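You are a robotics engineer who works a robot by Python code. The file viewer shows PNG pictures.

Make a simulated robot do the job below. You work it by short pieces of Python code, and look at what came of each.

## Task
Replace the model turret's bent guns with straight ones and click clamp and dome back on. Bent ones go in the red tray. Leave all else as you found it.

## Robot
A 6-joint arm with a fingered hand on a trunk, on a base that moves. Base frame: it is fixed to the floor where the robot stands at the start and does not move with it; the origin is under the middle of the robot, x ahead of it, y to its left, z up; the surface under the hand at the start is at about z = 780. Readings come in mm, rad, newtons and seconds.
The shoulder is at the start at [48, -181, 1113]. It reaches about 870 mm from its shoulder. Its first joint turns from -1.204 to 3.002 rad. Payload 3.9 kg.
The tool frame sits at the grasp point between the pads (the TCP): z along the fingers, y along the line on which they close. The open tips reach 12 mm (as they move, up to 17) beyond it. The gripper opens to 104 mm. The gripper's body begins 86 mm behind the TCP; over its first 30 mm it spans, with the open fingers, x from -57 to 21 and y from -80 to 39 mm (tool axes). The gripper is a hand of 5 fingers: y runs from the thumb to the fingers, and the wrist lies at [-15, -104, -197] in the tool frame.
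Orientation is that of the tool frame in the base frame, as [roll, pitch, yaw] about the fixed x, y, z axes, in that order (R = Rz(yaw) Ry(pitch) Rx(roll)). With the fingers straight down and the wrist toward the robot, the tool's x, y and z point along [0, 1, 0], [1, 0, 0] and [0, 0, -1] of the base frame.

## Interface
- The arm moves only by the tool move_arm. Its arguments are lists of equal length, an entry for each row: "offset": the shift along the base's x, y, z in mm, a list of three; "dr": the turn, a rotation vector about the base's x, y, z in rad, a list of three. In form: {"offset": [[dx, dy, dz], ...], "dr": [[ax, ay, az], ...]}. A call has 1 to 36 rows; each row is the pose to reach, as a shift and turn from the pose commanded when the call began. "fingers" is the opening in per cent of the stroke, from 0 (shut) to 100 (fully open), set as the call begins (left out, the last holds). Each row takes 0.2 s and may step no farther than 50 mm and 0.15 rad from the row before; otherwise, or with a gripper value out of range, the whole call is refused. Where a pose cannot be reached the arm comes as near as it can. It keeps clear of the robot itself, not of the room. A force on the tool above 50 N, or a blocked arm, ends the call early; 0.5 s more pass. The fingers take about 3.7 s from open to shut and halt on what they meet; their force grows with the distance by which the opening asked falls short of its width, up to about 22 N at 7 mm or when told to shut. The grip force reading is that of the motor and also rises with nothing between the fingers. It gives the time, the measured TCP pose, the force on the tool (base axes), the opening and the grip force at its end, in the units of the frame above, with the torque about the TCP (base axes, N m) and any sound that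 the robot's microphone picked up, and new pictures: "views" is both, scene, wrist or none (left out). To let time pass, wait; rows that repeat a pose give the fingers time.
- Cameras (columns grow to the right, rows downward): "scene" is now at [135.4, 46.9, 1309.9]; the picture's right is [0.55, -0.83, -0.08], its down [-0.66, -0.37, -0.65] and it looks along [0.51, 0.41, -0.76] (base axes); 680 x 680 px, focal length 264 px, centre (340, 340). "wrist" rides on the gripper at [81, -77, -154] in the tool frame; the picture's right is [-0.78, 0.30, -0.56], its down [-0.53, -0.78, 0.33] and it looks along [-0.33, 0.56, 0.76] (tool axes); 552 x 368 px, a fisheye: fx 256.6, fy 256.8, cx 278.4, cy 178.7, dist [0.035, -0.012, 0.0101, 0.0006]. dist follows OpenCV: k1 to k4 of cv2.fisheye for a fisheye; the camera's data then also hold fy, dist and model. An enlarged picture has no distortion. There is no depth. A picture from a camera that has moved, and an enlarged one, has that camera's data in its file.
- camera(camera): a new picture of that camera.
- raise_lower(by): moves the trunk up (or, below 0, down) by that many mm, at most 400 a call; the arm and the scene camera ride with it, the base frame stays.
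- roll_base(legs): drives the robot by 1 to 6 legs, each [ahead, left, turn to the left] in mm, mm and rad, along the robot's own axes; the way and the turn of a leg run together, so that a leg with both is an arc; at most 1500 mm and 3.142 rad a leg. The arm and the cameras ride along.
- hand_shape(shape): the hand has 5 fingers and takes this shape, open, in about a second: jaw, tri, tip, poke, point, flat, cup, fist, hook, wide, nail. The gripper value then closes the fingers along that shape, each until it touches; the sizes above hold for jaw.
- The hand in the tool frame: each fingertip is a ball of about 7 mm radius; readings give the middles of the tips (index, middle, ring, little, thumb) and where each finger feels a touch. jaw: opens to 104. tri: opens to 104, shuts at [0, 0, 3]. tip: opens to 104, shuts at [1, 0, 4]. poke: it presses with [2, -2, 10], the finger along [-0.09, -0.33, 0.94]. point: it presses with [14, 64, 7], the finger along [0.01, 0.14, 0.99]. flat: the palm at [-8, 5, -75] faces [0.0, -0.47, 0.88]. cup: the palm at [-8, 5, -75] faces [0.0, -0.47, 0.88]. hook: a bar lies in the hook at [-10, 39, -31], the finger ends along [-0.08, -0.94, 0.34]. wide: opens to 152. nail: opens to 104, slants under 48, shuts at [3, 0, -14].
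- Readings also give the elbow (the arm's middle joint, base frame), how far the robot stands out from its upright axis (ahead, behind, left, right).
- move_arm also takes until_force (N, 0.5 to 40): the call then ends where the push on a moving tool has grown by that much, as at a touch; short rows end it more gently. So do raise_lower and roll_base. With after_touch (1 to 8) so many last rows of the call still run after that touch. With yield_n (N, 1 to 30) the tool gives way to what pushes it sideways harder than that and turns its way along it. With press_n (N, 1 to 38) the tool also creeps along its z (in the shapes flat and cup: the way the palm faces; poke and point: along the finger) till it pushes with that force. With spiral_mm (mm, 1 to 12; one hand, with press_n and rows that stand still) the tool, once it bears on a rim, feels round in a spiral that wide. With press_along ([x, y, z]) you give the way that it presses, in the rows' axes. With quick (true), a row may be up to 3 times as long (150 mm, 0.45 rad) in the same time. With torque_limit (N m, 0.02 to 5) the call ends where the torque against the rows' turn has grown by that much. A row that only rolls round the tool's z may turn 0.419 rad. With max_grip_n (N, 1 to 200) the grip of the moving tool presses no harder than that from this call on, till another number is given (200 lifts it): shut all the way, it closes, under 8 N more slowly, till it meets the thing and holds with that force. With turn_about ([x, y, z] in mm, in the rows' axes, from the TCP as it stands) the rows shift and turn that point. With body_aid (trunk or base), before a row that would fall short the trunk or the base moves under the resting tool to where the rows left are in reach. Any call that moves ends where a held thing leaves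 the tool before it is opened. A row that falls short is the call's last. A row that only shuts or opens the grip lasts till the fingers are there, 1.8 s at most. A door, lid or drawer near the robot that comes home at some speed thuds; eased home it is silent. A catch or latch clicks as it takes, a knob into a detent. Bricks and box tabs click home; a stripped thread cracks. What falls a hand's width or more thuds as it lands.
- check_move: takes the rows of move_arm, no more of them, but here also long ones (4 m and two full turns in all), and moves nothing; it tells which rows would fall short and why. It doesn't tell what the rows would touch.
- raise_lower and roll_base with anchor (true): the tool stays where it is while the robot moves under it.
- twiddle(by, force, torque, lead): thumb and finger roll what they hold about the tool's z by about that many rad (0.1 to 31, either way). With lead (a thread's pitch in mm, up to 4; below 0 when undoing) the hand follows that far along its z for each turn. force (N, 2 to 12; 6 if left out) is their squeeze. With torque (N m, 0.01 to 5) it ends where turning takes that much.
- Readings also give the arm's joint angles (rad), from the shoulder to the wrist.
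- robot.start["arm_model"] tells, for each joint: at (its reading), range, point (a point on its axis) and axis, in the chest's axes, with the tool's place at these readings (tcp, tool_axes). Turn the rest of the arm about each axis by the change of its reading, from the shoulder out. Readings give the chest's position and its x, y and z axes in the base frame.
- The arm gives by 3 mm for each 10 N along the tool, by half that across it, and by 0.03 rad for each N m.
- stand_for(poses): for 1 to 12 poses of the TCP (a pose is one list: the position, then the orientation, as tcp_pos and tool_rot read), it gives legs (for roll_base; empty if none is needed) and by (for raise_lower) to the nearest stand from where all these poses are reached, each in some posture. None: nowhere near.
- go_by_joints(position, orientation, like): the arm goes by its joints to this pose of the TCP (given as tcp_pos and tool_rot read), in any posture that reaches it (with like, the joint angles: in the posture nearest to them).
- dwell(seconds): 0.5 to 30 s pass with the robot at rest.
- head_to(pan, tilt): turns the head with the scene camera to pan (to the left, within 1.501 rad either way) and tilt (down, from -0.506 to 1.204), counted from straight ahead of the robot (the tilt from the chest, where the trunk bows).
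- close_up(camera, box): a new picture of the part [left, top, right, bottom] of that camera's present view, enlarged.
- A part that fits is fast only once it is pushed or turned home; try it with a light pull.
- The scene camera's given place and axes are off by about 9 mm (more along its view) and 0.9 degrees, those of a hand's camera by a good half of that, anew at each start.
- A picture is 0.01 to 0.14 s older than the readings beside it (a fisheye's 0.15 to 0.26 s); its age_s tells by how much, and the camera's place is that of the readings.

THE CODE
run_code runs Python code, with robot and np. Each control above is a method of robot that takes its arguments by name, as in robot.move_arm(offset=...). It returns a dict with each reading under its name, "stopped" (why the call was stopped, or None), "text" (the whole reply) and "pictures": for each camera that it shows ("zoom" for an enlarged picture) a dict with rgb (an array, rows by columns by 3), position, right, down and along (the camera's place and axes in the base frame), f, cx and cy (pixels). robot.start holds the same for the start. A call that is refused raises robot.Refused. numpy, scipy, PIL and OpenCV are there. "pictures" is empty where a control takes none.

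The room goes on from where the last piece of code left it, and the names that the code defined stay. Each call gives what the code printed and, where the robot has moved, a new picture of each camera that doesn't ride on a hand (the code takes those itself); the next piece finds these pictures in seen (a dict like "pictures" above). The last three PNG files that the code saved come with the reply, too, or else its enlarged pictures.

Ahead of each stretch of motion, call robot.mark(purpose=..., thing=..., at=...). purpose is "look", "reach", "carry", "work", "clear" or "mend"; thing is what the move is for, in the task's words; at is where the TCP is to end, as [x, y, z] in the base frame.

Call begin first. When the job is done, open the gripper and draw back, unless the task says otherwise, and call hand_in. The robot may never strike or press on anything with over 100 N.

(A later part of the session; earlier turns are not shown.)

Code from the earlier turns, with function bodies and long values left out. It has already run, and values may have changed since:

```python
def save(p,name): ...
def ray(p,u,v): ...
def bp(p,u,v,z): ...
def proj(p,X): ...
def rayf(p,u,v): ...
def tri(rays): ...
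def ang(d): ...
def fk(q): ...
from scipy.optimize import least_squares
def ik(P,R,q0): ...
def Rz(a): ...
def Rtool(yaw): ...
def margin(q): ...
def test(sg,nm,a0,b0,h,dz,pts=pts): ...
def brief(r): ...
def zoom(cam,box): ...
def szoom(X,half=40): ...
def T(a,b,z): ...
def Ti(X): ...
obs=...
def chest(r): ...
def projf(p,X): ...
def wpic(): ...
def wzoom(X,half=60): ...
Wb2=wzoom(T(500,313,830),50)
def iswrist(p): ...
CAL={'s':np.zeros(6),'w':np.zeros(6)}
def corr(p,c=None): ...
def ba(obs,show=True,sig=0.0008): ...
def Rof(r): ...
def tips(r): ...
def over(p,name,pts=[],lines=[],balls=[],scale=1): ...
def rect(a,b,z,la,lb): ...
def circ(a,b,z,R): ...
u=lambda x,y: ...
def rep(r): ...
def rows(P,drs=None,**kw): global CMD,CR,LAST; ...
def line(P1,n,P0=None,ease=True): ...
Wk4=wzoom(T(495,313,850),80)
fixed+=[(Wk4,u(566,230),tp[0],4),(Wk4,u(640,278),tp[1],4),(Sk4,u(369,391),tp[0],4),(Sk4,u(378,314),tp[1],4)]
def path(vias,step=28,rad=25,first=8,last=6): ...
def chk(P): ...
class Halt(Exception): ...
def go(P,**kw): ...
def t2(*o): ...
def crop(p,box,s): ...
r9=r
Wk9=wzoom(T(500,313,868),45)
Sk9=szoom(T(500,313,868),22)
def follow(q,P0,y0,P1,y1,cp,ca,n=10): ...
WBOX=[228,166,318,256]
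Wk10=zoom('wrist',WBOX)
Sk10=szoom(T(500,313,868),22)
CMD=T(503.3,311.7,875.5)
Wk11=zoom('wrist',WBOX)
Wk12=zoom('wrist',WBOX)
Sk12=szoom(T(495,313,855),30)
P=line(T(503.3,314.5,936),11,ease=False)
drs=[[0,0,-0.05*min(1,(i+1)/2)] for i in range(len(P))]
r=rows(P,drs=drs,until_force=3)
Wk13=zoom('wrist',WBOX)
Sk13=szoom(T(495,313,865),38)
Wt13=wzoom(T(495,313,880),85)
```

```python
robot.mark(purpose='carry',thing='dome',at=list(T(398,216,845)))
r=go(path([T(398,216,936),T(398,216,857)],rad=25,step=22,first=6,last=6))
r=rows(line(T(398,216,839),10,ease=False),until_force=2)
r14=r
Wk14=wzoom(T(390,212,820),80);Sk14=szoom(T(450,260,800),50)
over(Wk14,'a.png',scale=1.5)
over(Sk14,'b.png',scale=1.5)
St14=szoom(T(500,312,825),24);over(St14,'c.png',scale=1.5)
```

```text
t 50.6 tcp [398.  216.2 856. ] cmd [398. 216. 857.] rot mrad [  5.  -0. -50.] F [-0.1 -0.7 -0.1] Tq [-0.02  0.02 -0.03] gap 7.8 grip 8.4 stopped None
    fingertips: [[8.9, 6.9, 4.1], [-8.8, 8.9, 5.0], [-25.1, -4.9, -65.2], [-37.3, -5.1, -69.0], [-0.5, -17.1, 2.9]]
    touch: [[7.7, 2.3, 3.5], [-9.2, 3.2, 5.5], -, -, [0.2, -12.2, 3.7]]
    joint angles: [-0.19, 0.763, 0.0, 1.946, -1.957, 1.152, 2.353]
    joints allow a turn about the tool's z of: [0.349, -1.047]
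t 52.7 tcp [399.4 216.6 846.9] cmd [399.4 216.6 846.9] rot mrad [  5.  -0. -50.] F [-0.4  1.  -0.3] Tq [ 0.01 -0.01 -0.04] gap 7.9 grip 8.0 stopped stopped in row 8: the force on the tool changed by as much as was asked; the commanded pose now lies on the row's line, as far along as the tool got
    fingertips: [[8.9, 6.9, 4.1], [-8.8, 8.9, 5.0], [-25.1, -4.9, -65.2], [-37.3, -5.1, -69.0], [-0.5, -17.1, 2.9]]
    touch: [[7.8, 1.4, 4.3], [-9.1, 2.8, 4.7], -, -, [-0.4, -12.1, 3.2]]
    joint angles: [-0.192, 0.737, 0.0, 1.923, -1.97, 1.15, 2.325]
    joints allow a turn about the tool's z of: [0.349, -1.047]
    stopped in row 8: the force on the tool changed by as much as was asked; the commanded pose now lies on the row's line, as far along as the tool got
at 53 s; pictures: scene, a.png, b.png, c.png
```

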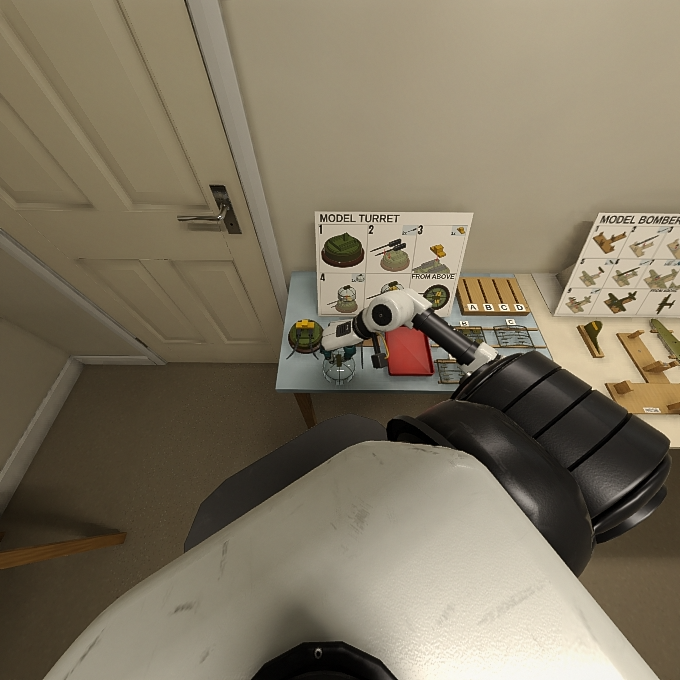

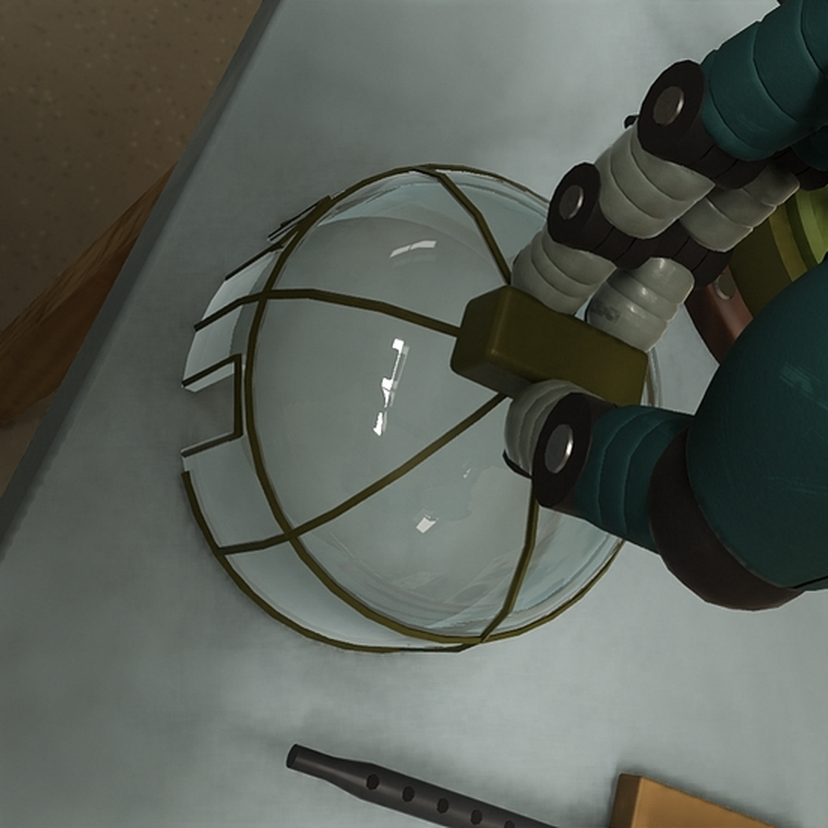

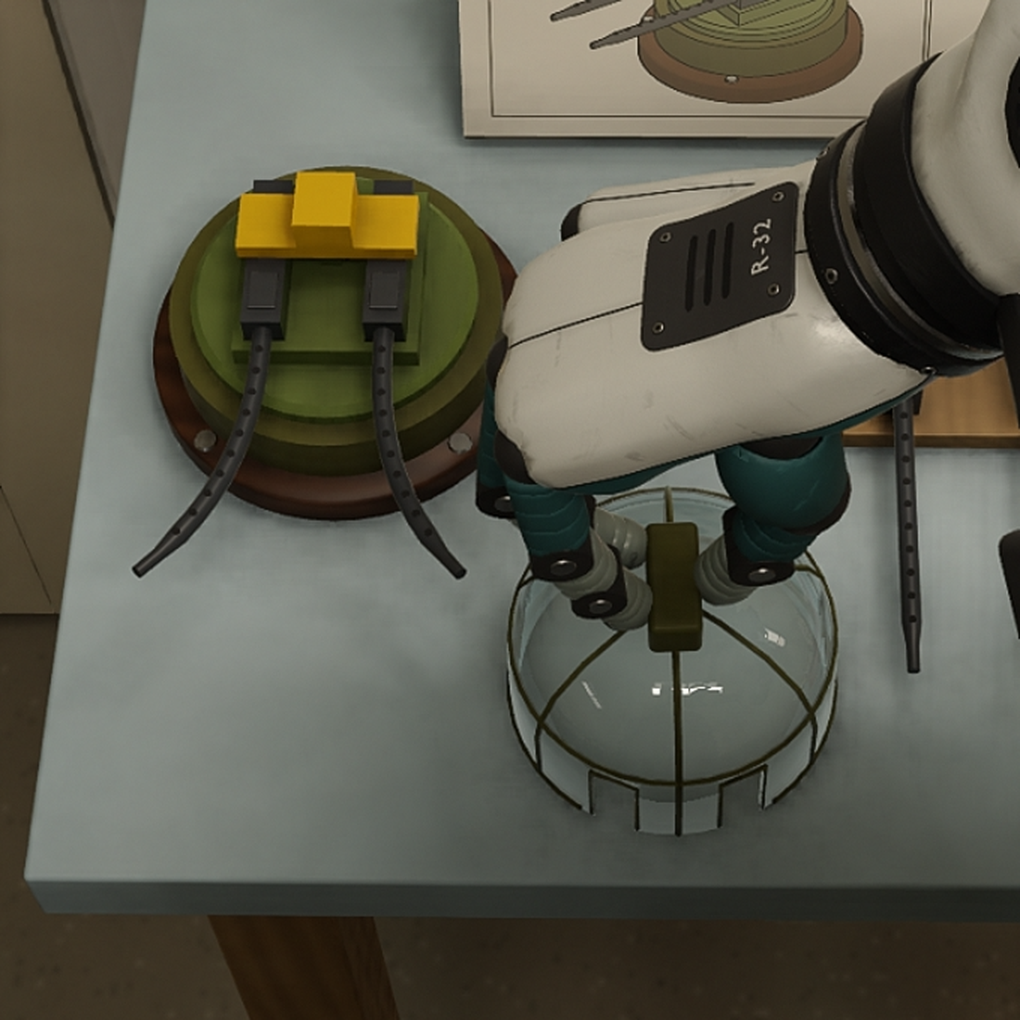

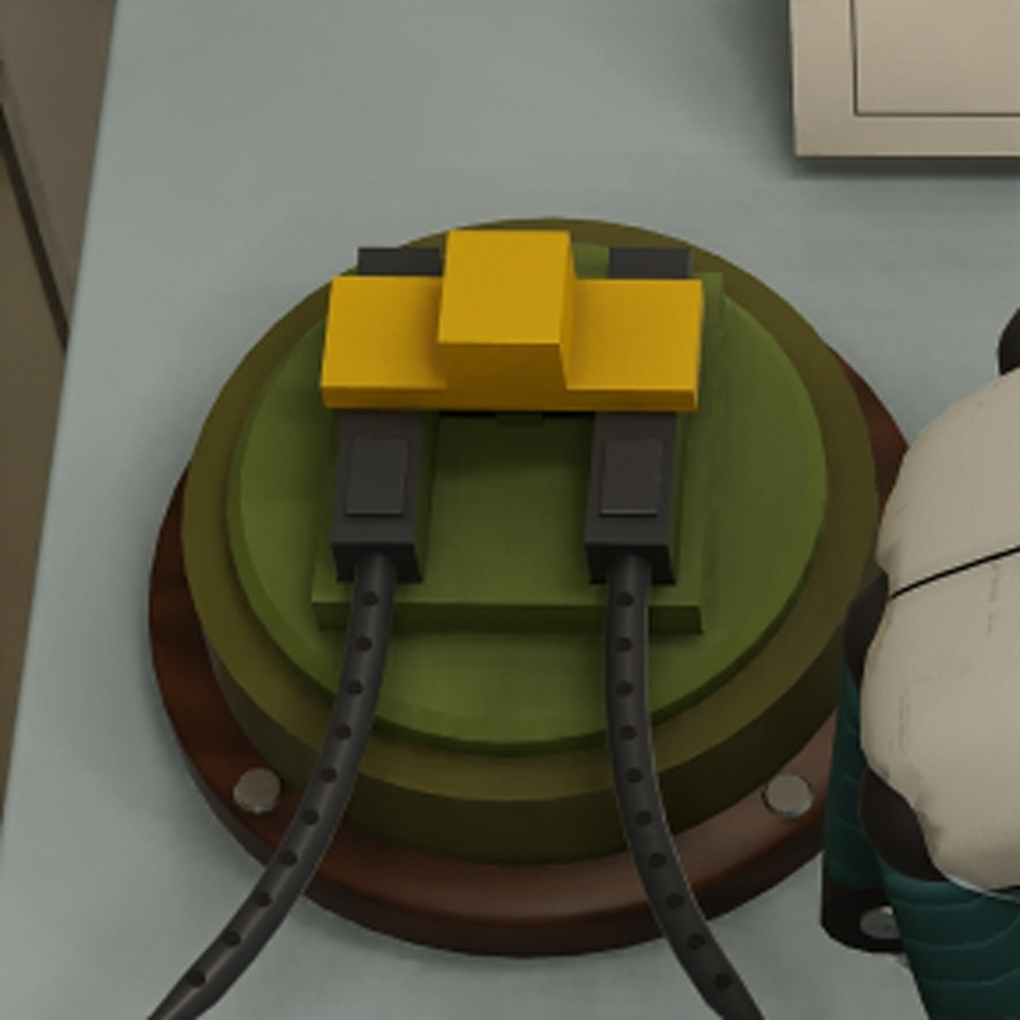

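```python
DOME_PARK=Ti(r14['tcp_pos'])
CMD=T(398,216,846.9)
robot.mark(purpose='clear',thing='dome',at=list(T(425,240,892)))
r=go([CMD],fingers=24)
P=path([T(398,216,885),T(425,240,892)],rad=18)
r=go(P,drs=[[0,0,0.05*i/(len(P)-1)] for i in range(len(P))])
Wd15=wzoom(T(395,212,815),70)
robot.mark(purpose='reach',thing='clamp',at=list(T(511,311,856)))
r=robot.hand_shape(shape='tip');rep(r)
r=go(path([T(511,311,895),T(511,311,874)],rad=20,step=14),fingers=26)
r15=r
Wk15=wzoom(T(500,312,835),65);Sk15=szoom(T(500,312,840),28)
over(Wk15,'a.png',balls=tips(r)[[0,4]],scale=1.5)
over(Sk15,'b.png',balls=tips(r)[[0,4]],scale=1.5)
```

```text
t 54.0 tcp [398.9 216.6 846.6] cmd [398.  216.  846.9] rot mrad [  3.  -0. -50.] F [-0.4 -0.1  0.4] Tq [ 0.02 -0.01  0.01] gap 26.1 grip 0.2 stopped None
    mean force: [0.03, -0.13, 0.22]
    fingertips: [[8.5, 20.4, 3.7], [-8.1, 19.4, 4.1], [-24.3, -7.5, -58.3], [-37.0, -8.5, -62.3], [-0.6, -20.9, 2.8]]
    joint angles: [-0.194, 0.737, 0.0, 1.925, -1.97, 1.15, 2.325]
    joints allow a turn about the tool's z of: [0.349, -1.047]
t 55.7 tcp [426.2 241.3 891.9] cmd [425. 240. 892.] rot mrad [ 3. -1. -1.] F [-0.8 -0.1  0.1] Tq [-0.04 -0.   -0.04] gap 26.1 grip 0.0 stopped None
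    fingertips: [[8.5, 20.4, 3.7], [-8.1, 19.4, 4.1], [-24.8, -6.1, -56.4], [-35.8, -8.0, -62.0], [-0.6, -20.9, 2.8]]
    joint angles: [0.002, 0.689, 0.0, 1.902, -1.972, 1.347, 2.347]
    joints allow a turn about the tool's z of: [0.524, -0.873]
t 56.6 tcp [425.9 241.2 891.8] cmd [425. 240. 892.] rot mrad [ 3. -1. -3.] F [-0.6 -0.5  0.5] Tq [0.02 0.02 0.01] gap 98.0 grip 0.0 stopped None
    fingertips: [[0.8, 57.4, 2.8], [-8.8, -3.2, -45.8], [-24.8, -6.1, -56.4], [-35.8, -8.0, -62.0], [-0.1, -57.9, 2.0]]
    joint angles: [0.0, 0.689, 0.0, 1.904, -1.972, 1.346, 2.347]
t 60.3 tcp [512.1 310.6 872.8] cmd [511. 311. 874.] rot mrad [ 3.  1. -3.] F [-0.2 -0.5  0.3] Tq [-0.01  0.    0.04] gap 24.8 grip 0.0 stopped None
    fingertips: [[-0.8, 20.2, 4.2], [-8.8, -4.5, -47.1], [-24.8, -6.1, -56.4], [-36.2, -7.8, -61.6], [0.9, -21.5, 3.1]]
    joint angles: [0.33, 0.414, 0.0, 1.513, -2.187, 1.477, 2.152]
    joints allow a turn about the tool's z of: [0.698, -0.873]
at 60 s; pictures: scene, a.png, b.png
```

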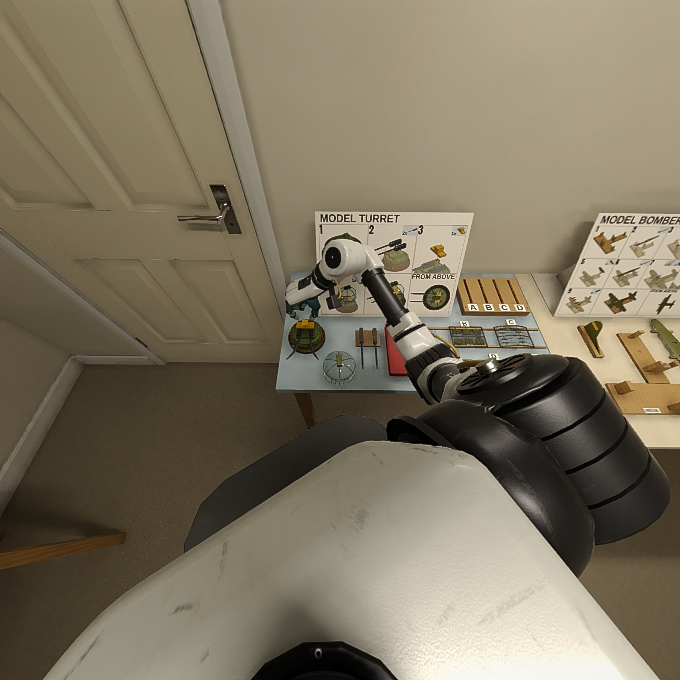

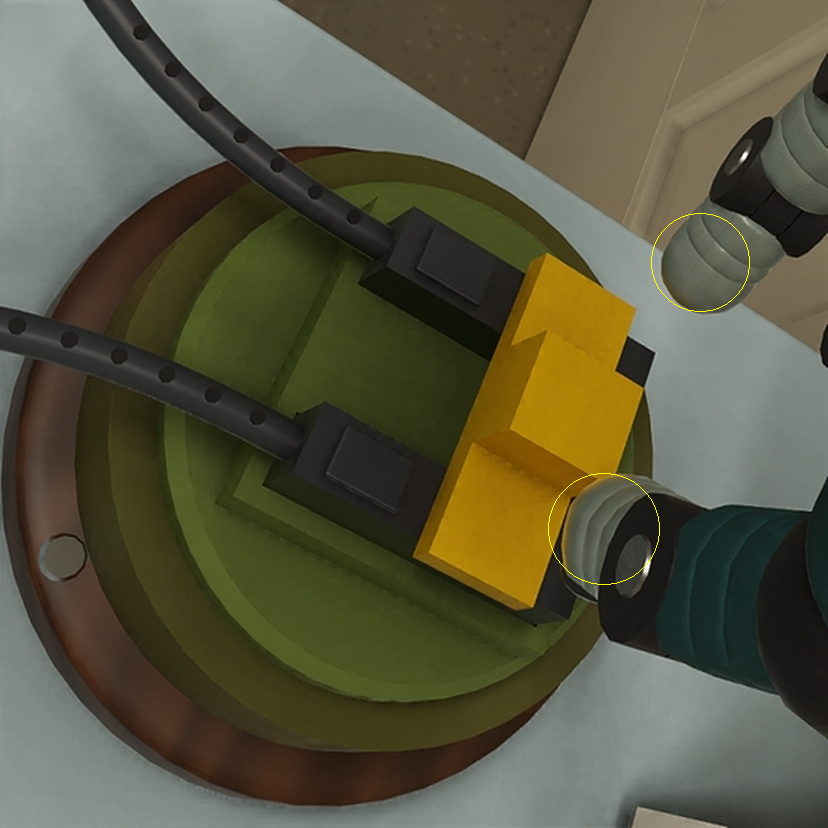

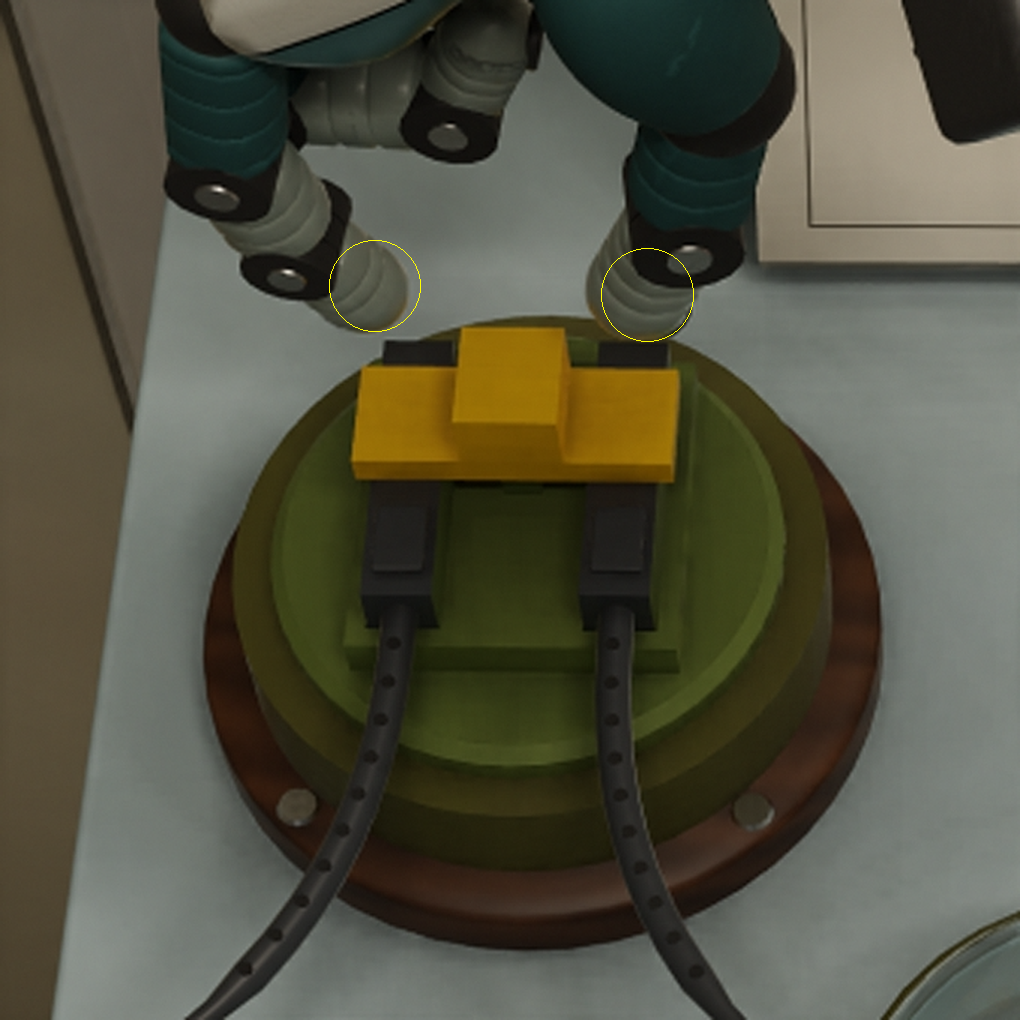

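```python
def add(p,d,sc=1.5):
    for n,q in d.items(): obs.setdefault(n,[]).append((p,(np.array(q,float)+.5)/sc-.5))
add(Wk15,dict(screw=(62,557),bFL=(546,331),bBL=(644,390),bFR=(510,427),wFL=(547,254),wBL=(636,310),wFR=(428,552),wBR=(534,605),LFL=(415,207),LFR=(385,265),LBL=(655,352),RFL=(326,402),RFR=(294,472),RBR=(561,618),pFR=(233,497),pFL=(378,197)))
add(Sk15,dict(screwL=(297,807),screw=(754,811),bBL=(462,327),bFR=(557,424),bFL=(453,422),wBL=(362,366),wBR=(679,370),wFR=(675,464),wFL=(352,461),LFL=(361,595),LFR=(432,596),LBL=(384,341),RFL=(580,597),RFR=(651,597),RBR=(668,343),pFL=(344,647),pFR=(679,651),sheetBL=(759,261)))
add(St14,dict(screwL=(257,791),screw=(788,796),bBL=(449,230),bFR=(560,344),bFL=(439,342),wBL=(332,277),wBR=(701,281),wFR=(697,391),wFL=(321,386),LFL=(331,542),LFR=(414,544),LBL=(359,247),RFL=(585,545),RFR=(669,546),RBR=(690,250),pFL=(312,602),pFR=(701,606),sheetBL=(796,155)))
add(Wb2,dict(wFL=(301,213),wBL=(343,196),wBR=(417,315),wFR=(373,333)),1)
add(Wt13,dict(screw=(178,508),screwL=(300,256),sheetBL=(540,631)))
add(Wk15,dict(sheetBL=(639,807)));add(Wk4,dict(sheetBL=(558,728)))
for n in ['kFL','kBL','kBR']: obs.pop(n)
def vkey(p): return (iswrist(p),)+tuple(np.round(p['position'],1))
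def ba2(obs,show=True):
    names=list(obs);X0=[tri([rayf(corr(p),*q) for p,q in obs[n]])[0] for n in names]
    keys=sorted({vkey(p) for n in names for p,q in obs[n]});nk=len(keys);ki={k:i for i,k in enumerate(keys)}
    pics={id(p):p for n in names for p,q in obs[n]}
    lst={i:[(j,q) for j,n in enumerate(names) for p,q in obs[n] if id(p)==i] for i in pics}
    def f(x):
        cs,cw=x[:6],x[6:12];E=x[12:12+6*nk].reshape(-1,6);X=x[12+6*nk:].reshape(-1,3)
        o=[cs/[5,5,10,.009,.009,.009],cw/[3,3,6,.005,.005,.005]]
        for k in keys:o.append(E[ki[k]]/([.8,.8,.8,.002,.002,.002] if k[0] else [.5,.5,.5,.001,.001,.001]))
        for i,p in pics.items():
            c=corr(p,(cw if iswrist(p) else cs)+E[ki[vkey(p)]]);J=[j for j,q in lst[i]];Q=np.array([q for j,q in lst[i]],float)
            o.append(((proj(c,X[J])-Q)/0.9).ravel())
        for p,q,P,s in fixed: o.append((projf(corr(p,cw if iswrist(p) else cs),P)-q)/s)
        return np.concatenate(o)
    s=least_squares(f,np.r_[CAL['s'],CAL['w'],np.zeros(6*nk),np.ravel(X0)],x_scale='jac',loss='soft_l1',f_scale=2)
    CAL['s'],CAL['w']=s.x[:6],s.x[6:12];sd=np.sqrt(np.diag(np.linalg.inv(s.jac.T@s.jac)))
    print('cost',s.cost,len(s.fun));print('s',CAL['s'][:3],CAL['s'][3:]*1e3,sd[:3],sd[3:6]*1e3);print('w',CAL['w'][:3],CAL['w'][3:]*1e3,sd[6:9],sd[9:12]*1e3)
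    P=dict(zip(names,s.x[12+6*nk:].reshape(-1,3)))
    if show:
        for i,n in enumerate(names): print(n,Ti(P[n]).round(1),sd[12+6*nk+3*i:15+6*nk+3*i].round(1))
    return P
fixed+=[(Wk9,u(490,200),tips(r9)[0],9),(Wk9,u(626,292),tips(r9)[1],9),(Wk9,u(432,626),tips(r9)[4],10),(Sk9,u(338,485),tips(r9)[0],7),(Sk9,u(350,364),tips(r9)[1],7),(Sk9,u(670,425),tips(r9)[4],7),
 (Wk15,u(709,267),tips(r15)[0],6),(Wk15,u(618,531),tips(r15)[4],7),(Sk15,u(364,288),tips(r15)[0],5),(Sk15,u(638,290),tips(r15)[4],5)]
PT=ba2(obs)
```

```text
cost 63.625087770477876 372
s [  0.916  -1.865 -11.151] [-12.399   1.922  -3.56 ] [2.12  1.948 2.194] [2.705 2.882 2.981]
w [-5.267 -0.55  -8.523] [ 3.818  5.462 -2.92 ] [0.683 0.834 1.363] [3.064 2.699 3.019]
screw [466.1 274.7 791.2] [0.8 0.8 1.5]
screwL [465.5 347.9 791.6] [0.7 0.9 1.6]
tipR [402.8 268.  834.1] [0.8 0.7 1.5]
tipL [402.6 353.9 833.8] [0.7 0.9 1.5]
g1BL [527.5 153.1 802.8] [1.2 0.9 1.7]
g1FR [479.3 142.1 803.9] [1.1 0.8 1.7]
g2BR [527.3 102.3 803.9] [1.3 0.9 1.9]
g2FR [479.7 102.4 803.5] [1.3 0.9 1.8]
boardFR [472.6  90.8 782.4] [1.4 1.  2.1]
boardFL [473.6 164.2 779.8] [1.2 0.9 2. ]
gtip [393.7 107.3 798.5] [1.2 0.9 1.8]
sheetBL [581.1 280.2 782.8] [1.1 1.  1.9]
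ribF [459.1 310.9 841.6] [0.7 0.9 1.6]
ribR [478.2 275.7 840.6] [0.8 0.8 1.7]
kFR [487.2 304.2 874.7] [0.8 0.9 1.6]
kFRlow [487.3 305.  862.1] [0.8 0.9 1.7]
bFL [502.2 319.5 848.3] [0.8 0.9 1.5]
bBL [520.7 319.8 847.7] [0.8 0.9 1.6]
bFR [501.9 303.4 848.8] [0.8 0.9 1.6]
wFL [502.  336.5 837.5] [0.8 0.9 1.5]
wBL [519.8 336.7 837.5] [0.8 0.9 1.6]
wFR [502.2 286.2 837.6] [0.9 0.8 1.7]
wBR [520.2 286.6 837.5] [0.9 0.9 1.7]
LFL [480.6 333.8 832.3] [0.7 0.9 1.5]
LFR [480.2 322.7 832.7] [0.8 0.8 1.5]
LBL [528.4 334.6 832.4] [0.8 0.9 1.6]
RFL [481.3 300.1 831.5] [0.8 0.8 1.6]
RFR [481.3 289.1 831.7] [0.8 0.8 1.6]
RBR [528.6 289.  832.3] [1.  1.  1.8]
pFR [477.8 285.2 821.8] [0.8 0.8 1.6]
pFL [477.3 337.4 822.2] [0.8 0.9 1.5]
at 60 s; pictures: none, as the robot has not moved
```

```python
P=line(T(509.3,311.6,853),3,ease=False);P+=line(T(509.3,311.6,846),6,P0=P[-1],ease=False)
r=rows(P,until_force=2)
r16=r
Wk16=zoom('wrist',[200,160,330,290]);Sk16=szoom(T(505,312,840),24)
over(Wk16,'a.png',balls=tips(r)[[0,4]],lines=[rect(511.1,311.5,848.3,18,16)],scale=1.5)
over(Sk16,'b.png',balls=tips(r)[[0,4]],lines=[rect(511.1,311.5,848.3,18,16)],scale=1.5)
```

```text
t 62.2 tcp [509.9 310.5 852.2] cmd [509.9 310.5 852.2] rot mrad [ 3.  1. -3.] F [-0.5 -0.7  1.2] Tq [-0.01  0.03  0.04] gap 24.8 grip 0.2 stopped stopped in row 6: the force on the tool changed by as much as was asked; the commanded pose now lies on the row's line, as far along as the tool got
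    fingertips: [[-0.8, 20.2, 4.2], [-8.8, -4.5, -47.1], [-24.8, -6.1, -56.4], [-36.2, -7.8, -61.6], [0.9, -21.5, 3.1]]
    touch: [[3.1, 22.8, 13.1], -, -, -, [4.0, -25.4, 13.1]]
    joint angles: [0.305, 0.398, 0.0, 1.477, -2.199, 1.433, 2.11]
    joints allow a turn about the tool's z of: [0.698, -1.047]
    stopped in row 6: the force on the tool changed by as much as was asked; the commanded pose now lies on the row's line, as far along as the tool got
at 62 s; pictures: scene, a.png, b.png
```

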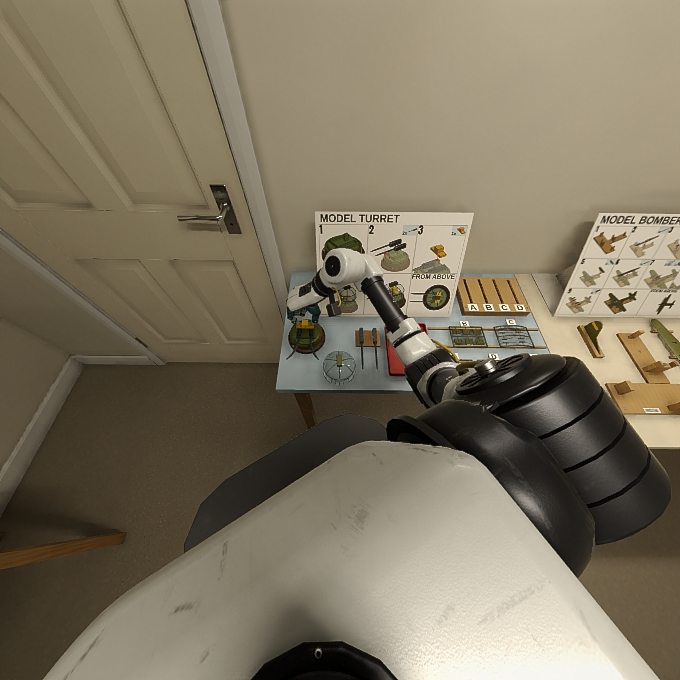

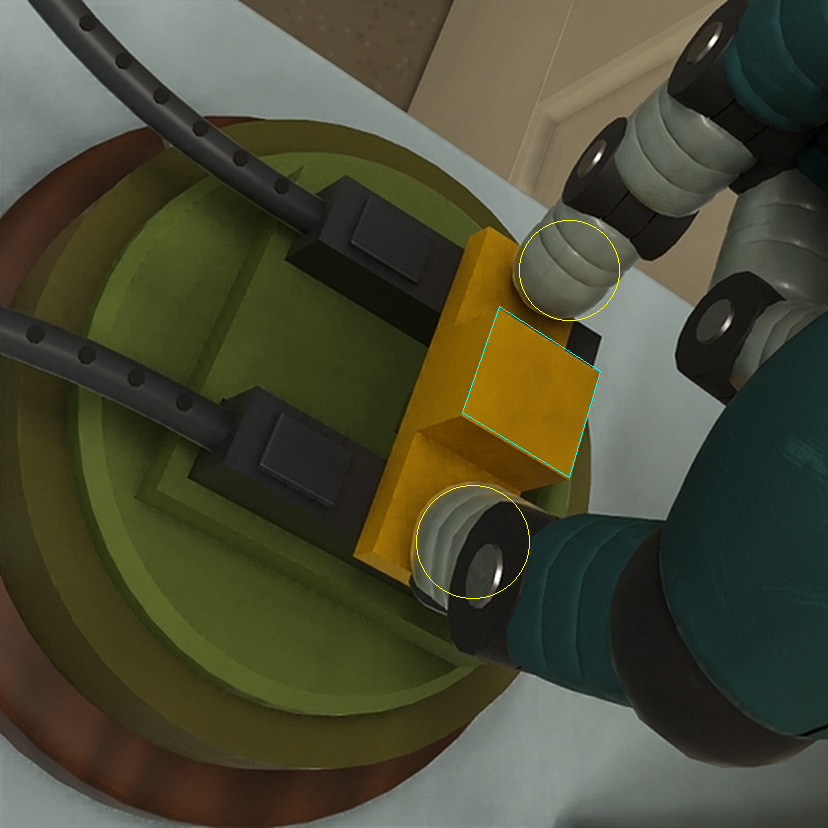

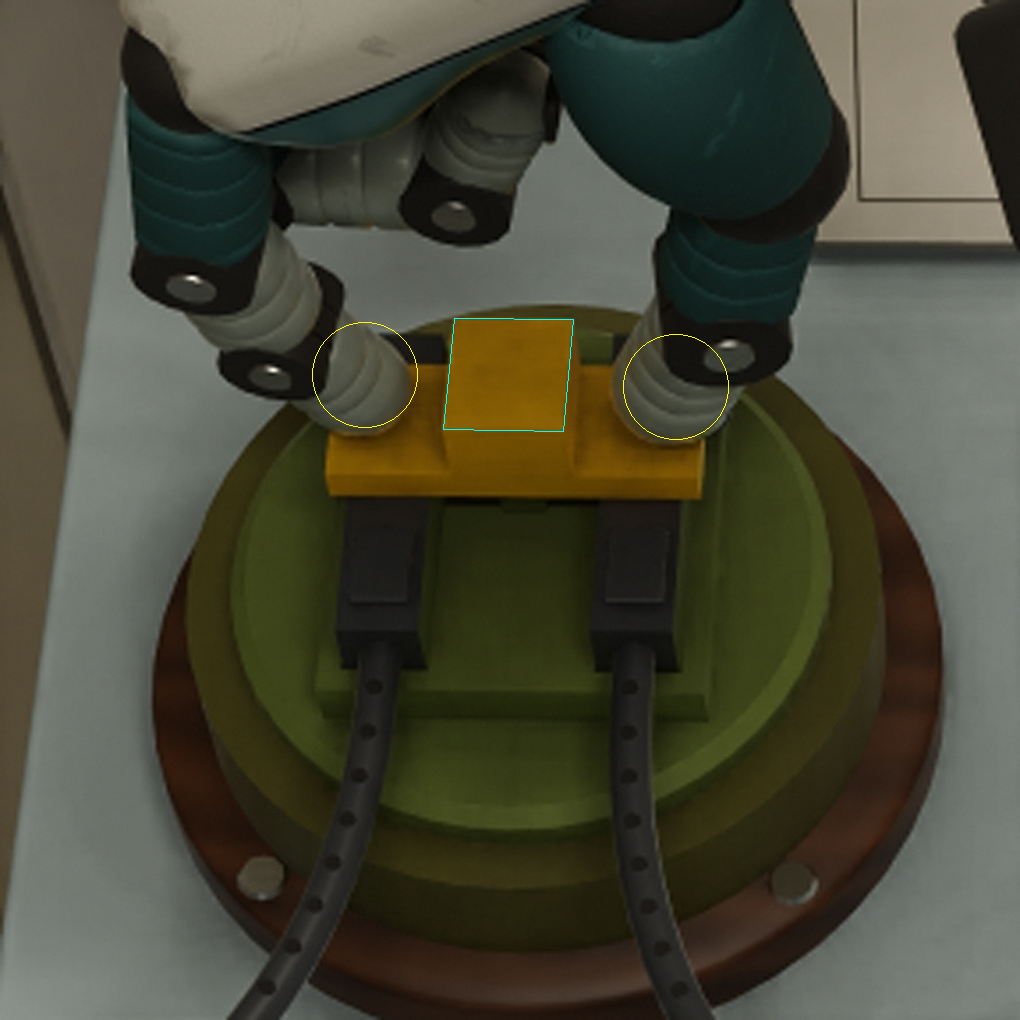

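```python
CMD=T(509.3,311.6,852.2)
r=rows([CMD+T(0.4,0.6,0)]*2,fingers=0,max_grip_n=8,press_n=2)
r17=r
CB=[200,160,330,290]
Wk17=zoom('wrist',CB);Sk17=szoom(T(505,312,840),24)
over(Wk17,'a.png',balls=tips(r)[[0,4]],lines=[rect(511.1,311.5,848.3,18,16)],scale=1.5)
over(Sk17,'b.png',balls=tips(r)[[0,4]],lines=[rect(511.1,311.5,848.3,18,16)],scale=1.5)
```

```text
t 63.9 tcp [510.8 310.4 852.7] cmd [510.8 310.4 852.7] rot mrad [ 3.  1. -3.] F [-0.4  0.   1.9] Tq [ 0.07 -0.04  0.02] gap 8.0 grip 8.2 stopped None
    fingertips: [[1.2, 12.1, 3.7], [-9.4, -3.6, -53.8], [-24.4, -7.3, -61.4], [-36.3, -8.3, -68.4], [0.2, -13.2, 3.3]]
    touch: [[1.1, 8.4, 6.6], -, -, -, [0.5, -9.2, 3.8]]
    joint angles: [0.305, 0.396, 0.0, 1.477, -2.199, 1.433, 2.11]
    joints allow a turn about the tool's z of: [0.698, -1.047]
at 64 s; pictures: scene, a.png, b.png
```

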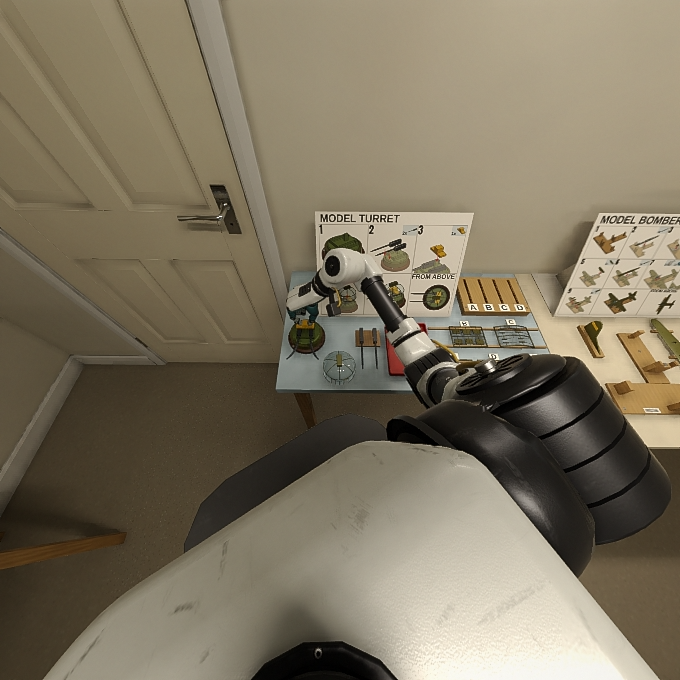

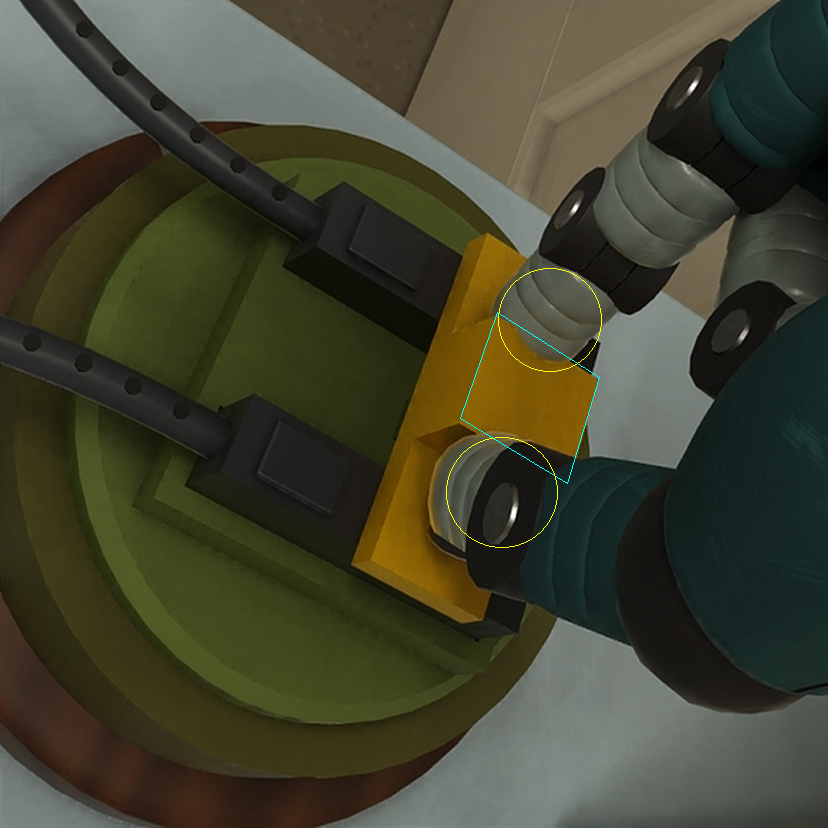

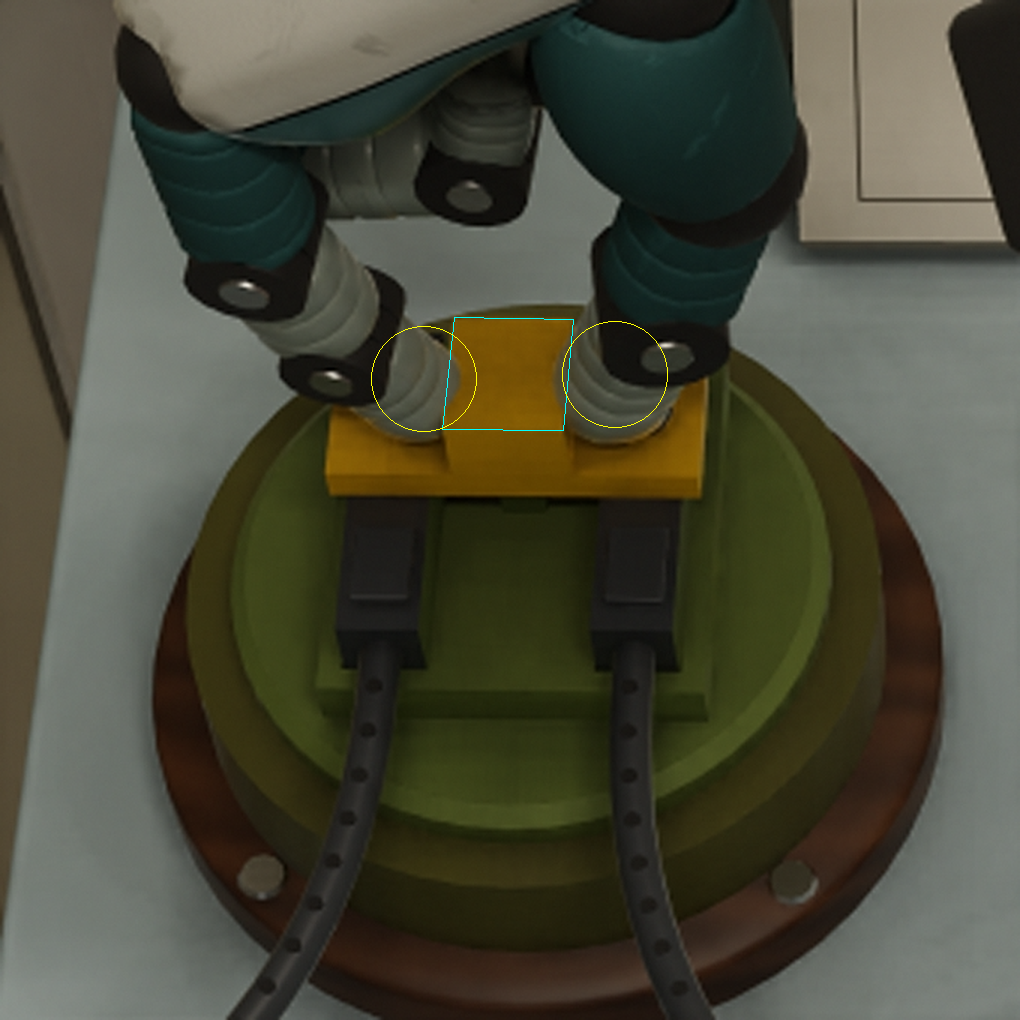

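```python
CMD=T(510.5,310.5,852.5)
robot.mark(purpose='work',thing='clamp',at=list(T(510.5,310.5,860)))
r=rows(line(T(510.5,310.5,860),6,ease=False))
r18=r
Wk18=zoom('wrist',CB);Sk18=szoom(T(505,312,840),24)
over(Wk18,'a.png',scale=1.5)
over(Sk18,'b.png',scale=1.5)
```

```text
t 65.4 tcp [511.1 312.  858.6] cmd [510.5 310.5 860. ] rot mrad [ 3. -1. -1.] F [-0.6 -0.2  0.1] Tq [ 0.03  0.02 -0.02] gap 8.0 grip 8.3 stopped None
    fingertips: [[0.9, 11.6, 5.3], [-7.4, -1.7, -59.0], [-25.4, -4.5, -67.0], [-37.4, -6.4, -71.0], [0.2, -13.2, 3.3]]
    touch: [[1.0, 8.0, 4.9], -, -, -, [0.1, -8.8, 4.2]]
    joint angles: [0.312, 0.403, 0.0, 1.489, -2.196, 1.447, 2.122]
    joints allow a turn about the tool's z of: [0.698, -1.047]
    heard: pop
at 65 s; pictures: scene, a.png, b.png
```

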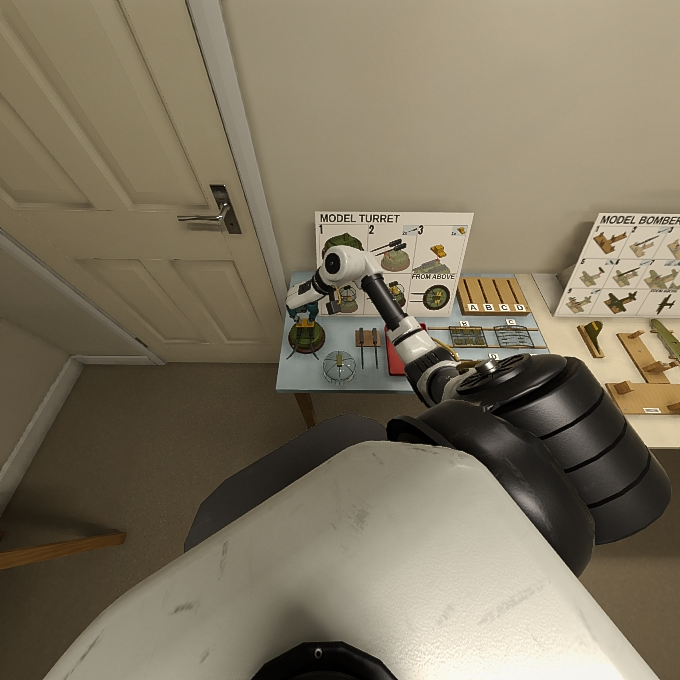

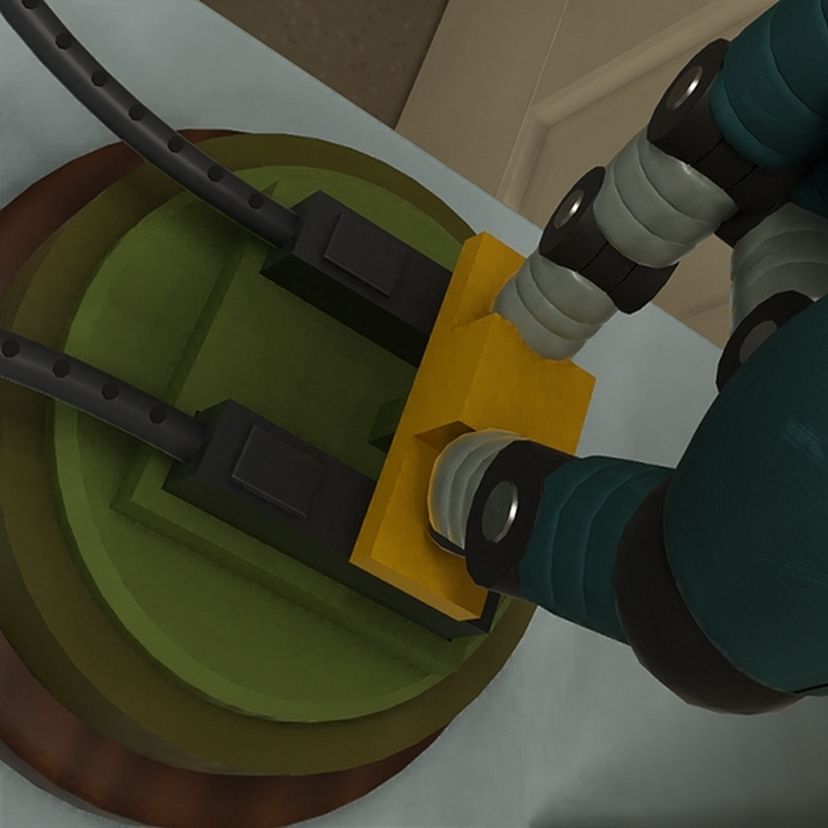

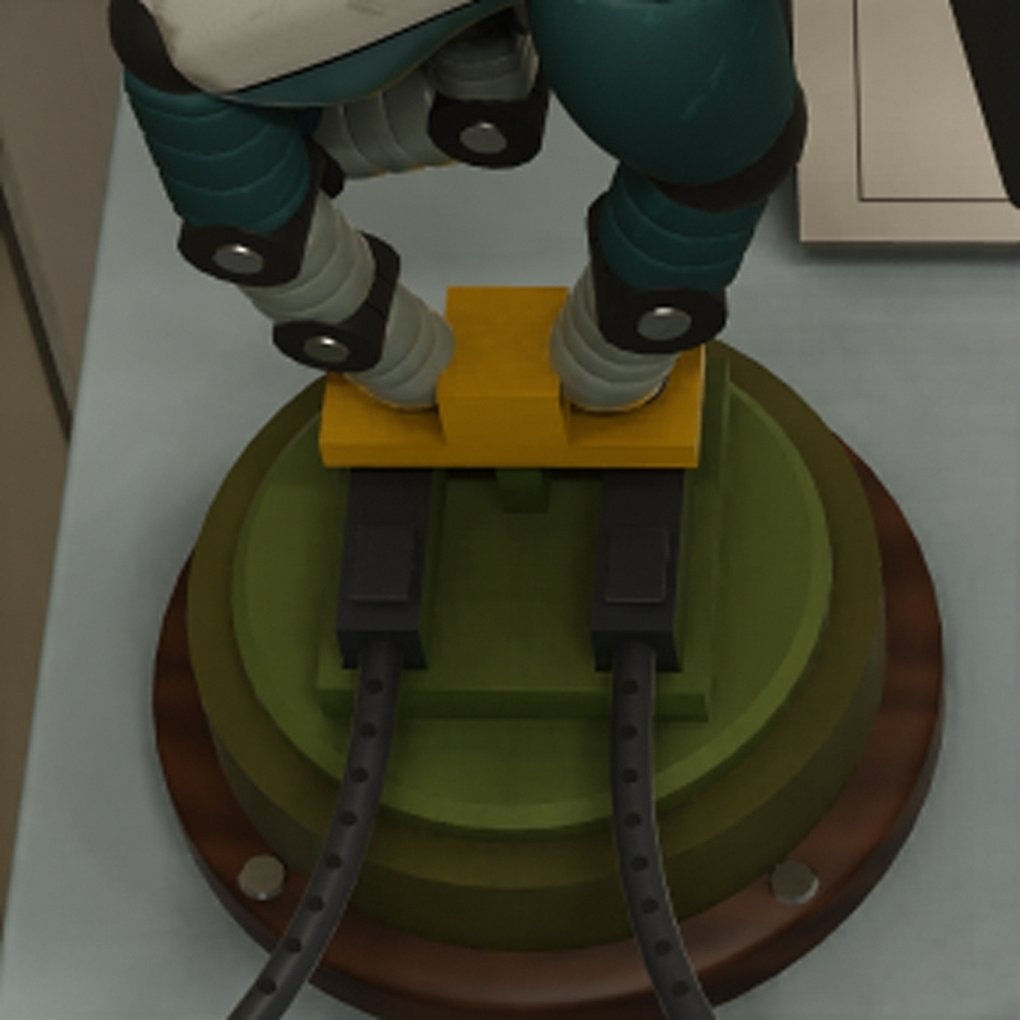

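```python
robot.mark(purpose='carry',thing='clamp',at=list(T(515,207,801)))
P=line(T(510.5,310.5,870),3,ease=False);c0=CMD.copy();CMD=P[-1]
P+=path([T(510.5,310.5,880),T(515,207,880),T(515,207,809)],rad=22,step=22,first=6,last=6);CMD=c0
r=go(P)
r=rows(line(T(515,207,797),8,ease=False),until_force=2)
r19=r
Wk19=zoom('wrist',CB);Sk19=szoom(T(505,250,810),45);St19=szoom(T(500,312,825),24)
over(Wk19,'a.png',scale=1.5)
over(Sk19,'b.png',scale=1.5);over(St19,'c.png',scale=1.5)
```

```text
t 68.6 tcp [513.6 207.2 808.1] cmd [515. 207. 809.] rot mrad [ 3.  1. -1.] F [0.3 0.2 0. ] Tq [-0.02 -0.02  0.03] gap 8.0 grip 8.1 stopped None
    fingertips: [[0.9, 11.6, 5.3], [-7.4, -1.7, -59.0], [-25.4, -4.5, -67.0], [-37.4, -6.4, -71.0], [0.2, -13.2, 3.3]]
    touch: [[0.8, 8.8, 4.6], -, -, -, [-0.2, -8.8, 4.6]]
    joint angles: [0.117, 0.625, 0.0, 1.414, -1.923, 1.272, 1.936]
    joints allow a turn about the tool's z of: [0.698, -1.047]
t 71.0 tcp [513.8 207.5 798.3] cmd [513.8 207.5 798.3] rot mrad [ 3.  1. -3.] F [-1.3  0.9 -0.2] Tq [-0.01  0.04  0.01] gap 9.1 grip 8.5 stopped stopped in row 8: the force on the tool changed by as much as was asked; the commanded pose now lies on the row's line, as far along as the tool got
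    fingertips: [[0.9, 11.8, 4.1], [-7.4, -1.7, -59.0], [-25.4, -4.5, -67.0], [-37.4, -6.4, -71.0], [0.2, -13.2, 3.3]]
    touch: [[0.6, 6.5, 3.5], -, -, -, [0.1, -9.1, 3.9]]
    joint angles: [0.117, 0.607, 0.0, 1.386, -1.934, 1.258, 1.911]
    joints allow a turn about the tool's z of: [0.698, -1.222]
    stopped in row 8: the force on the tool changed by as much as was asked; the commanded pose now lies on the row's line, as far along as the tool got
at 71 s; pictures: scene, a.png, b.png, c.png
```

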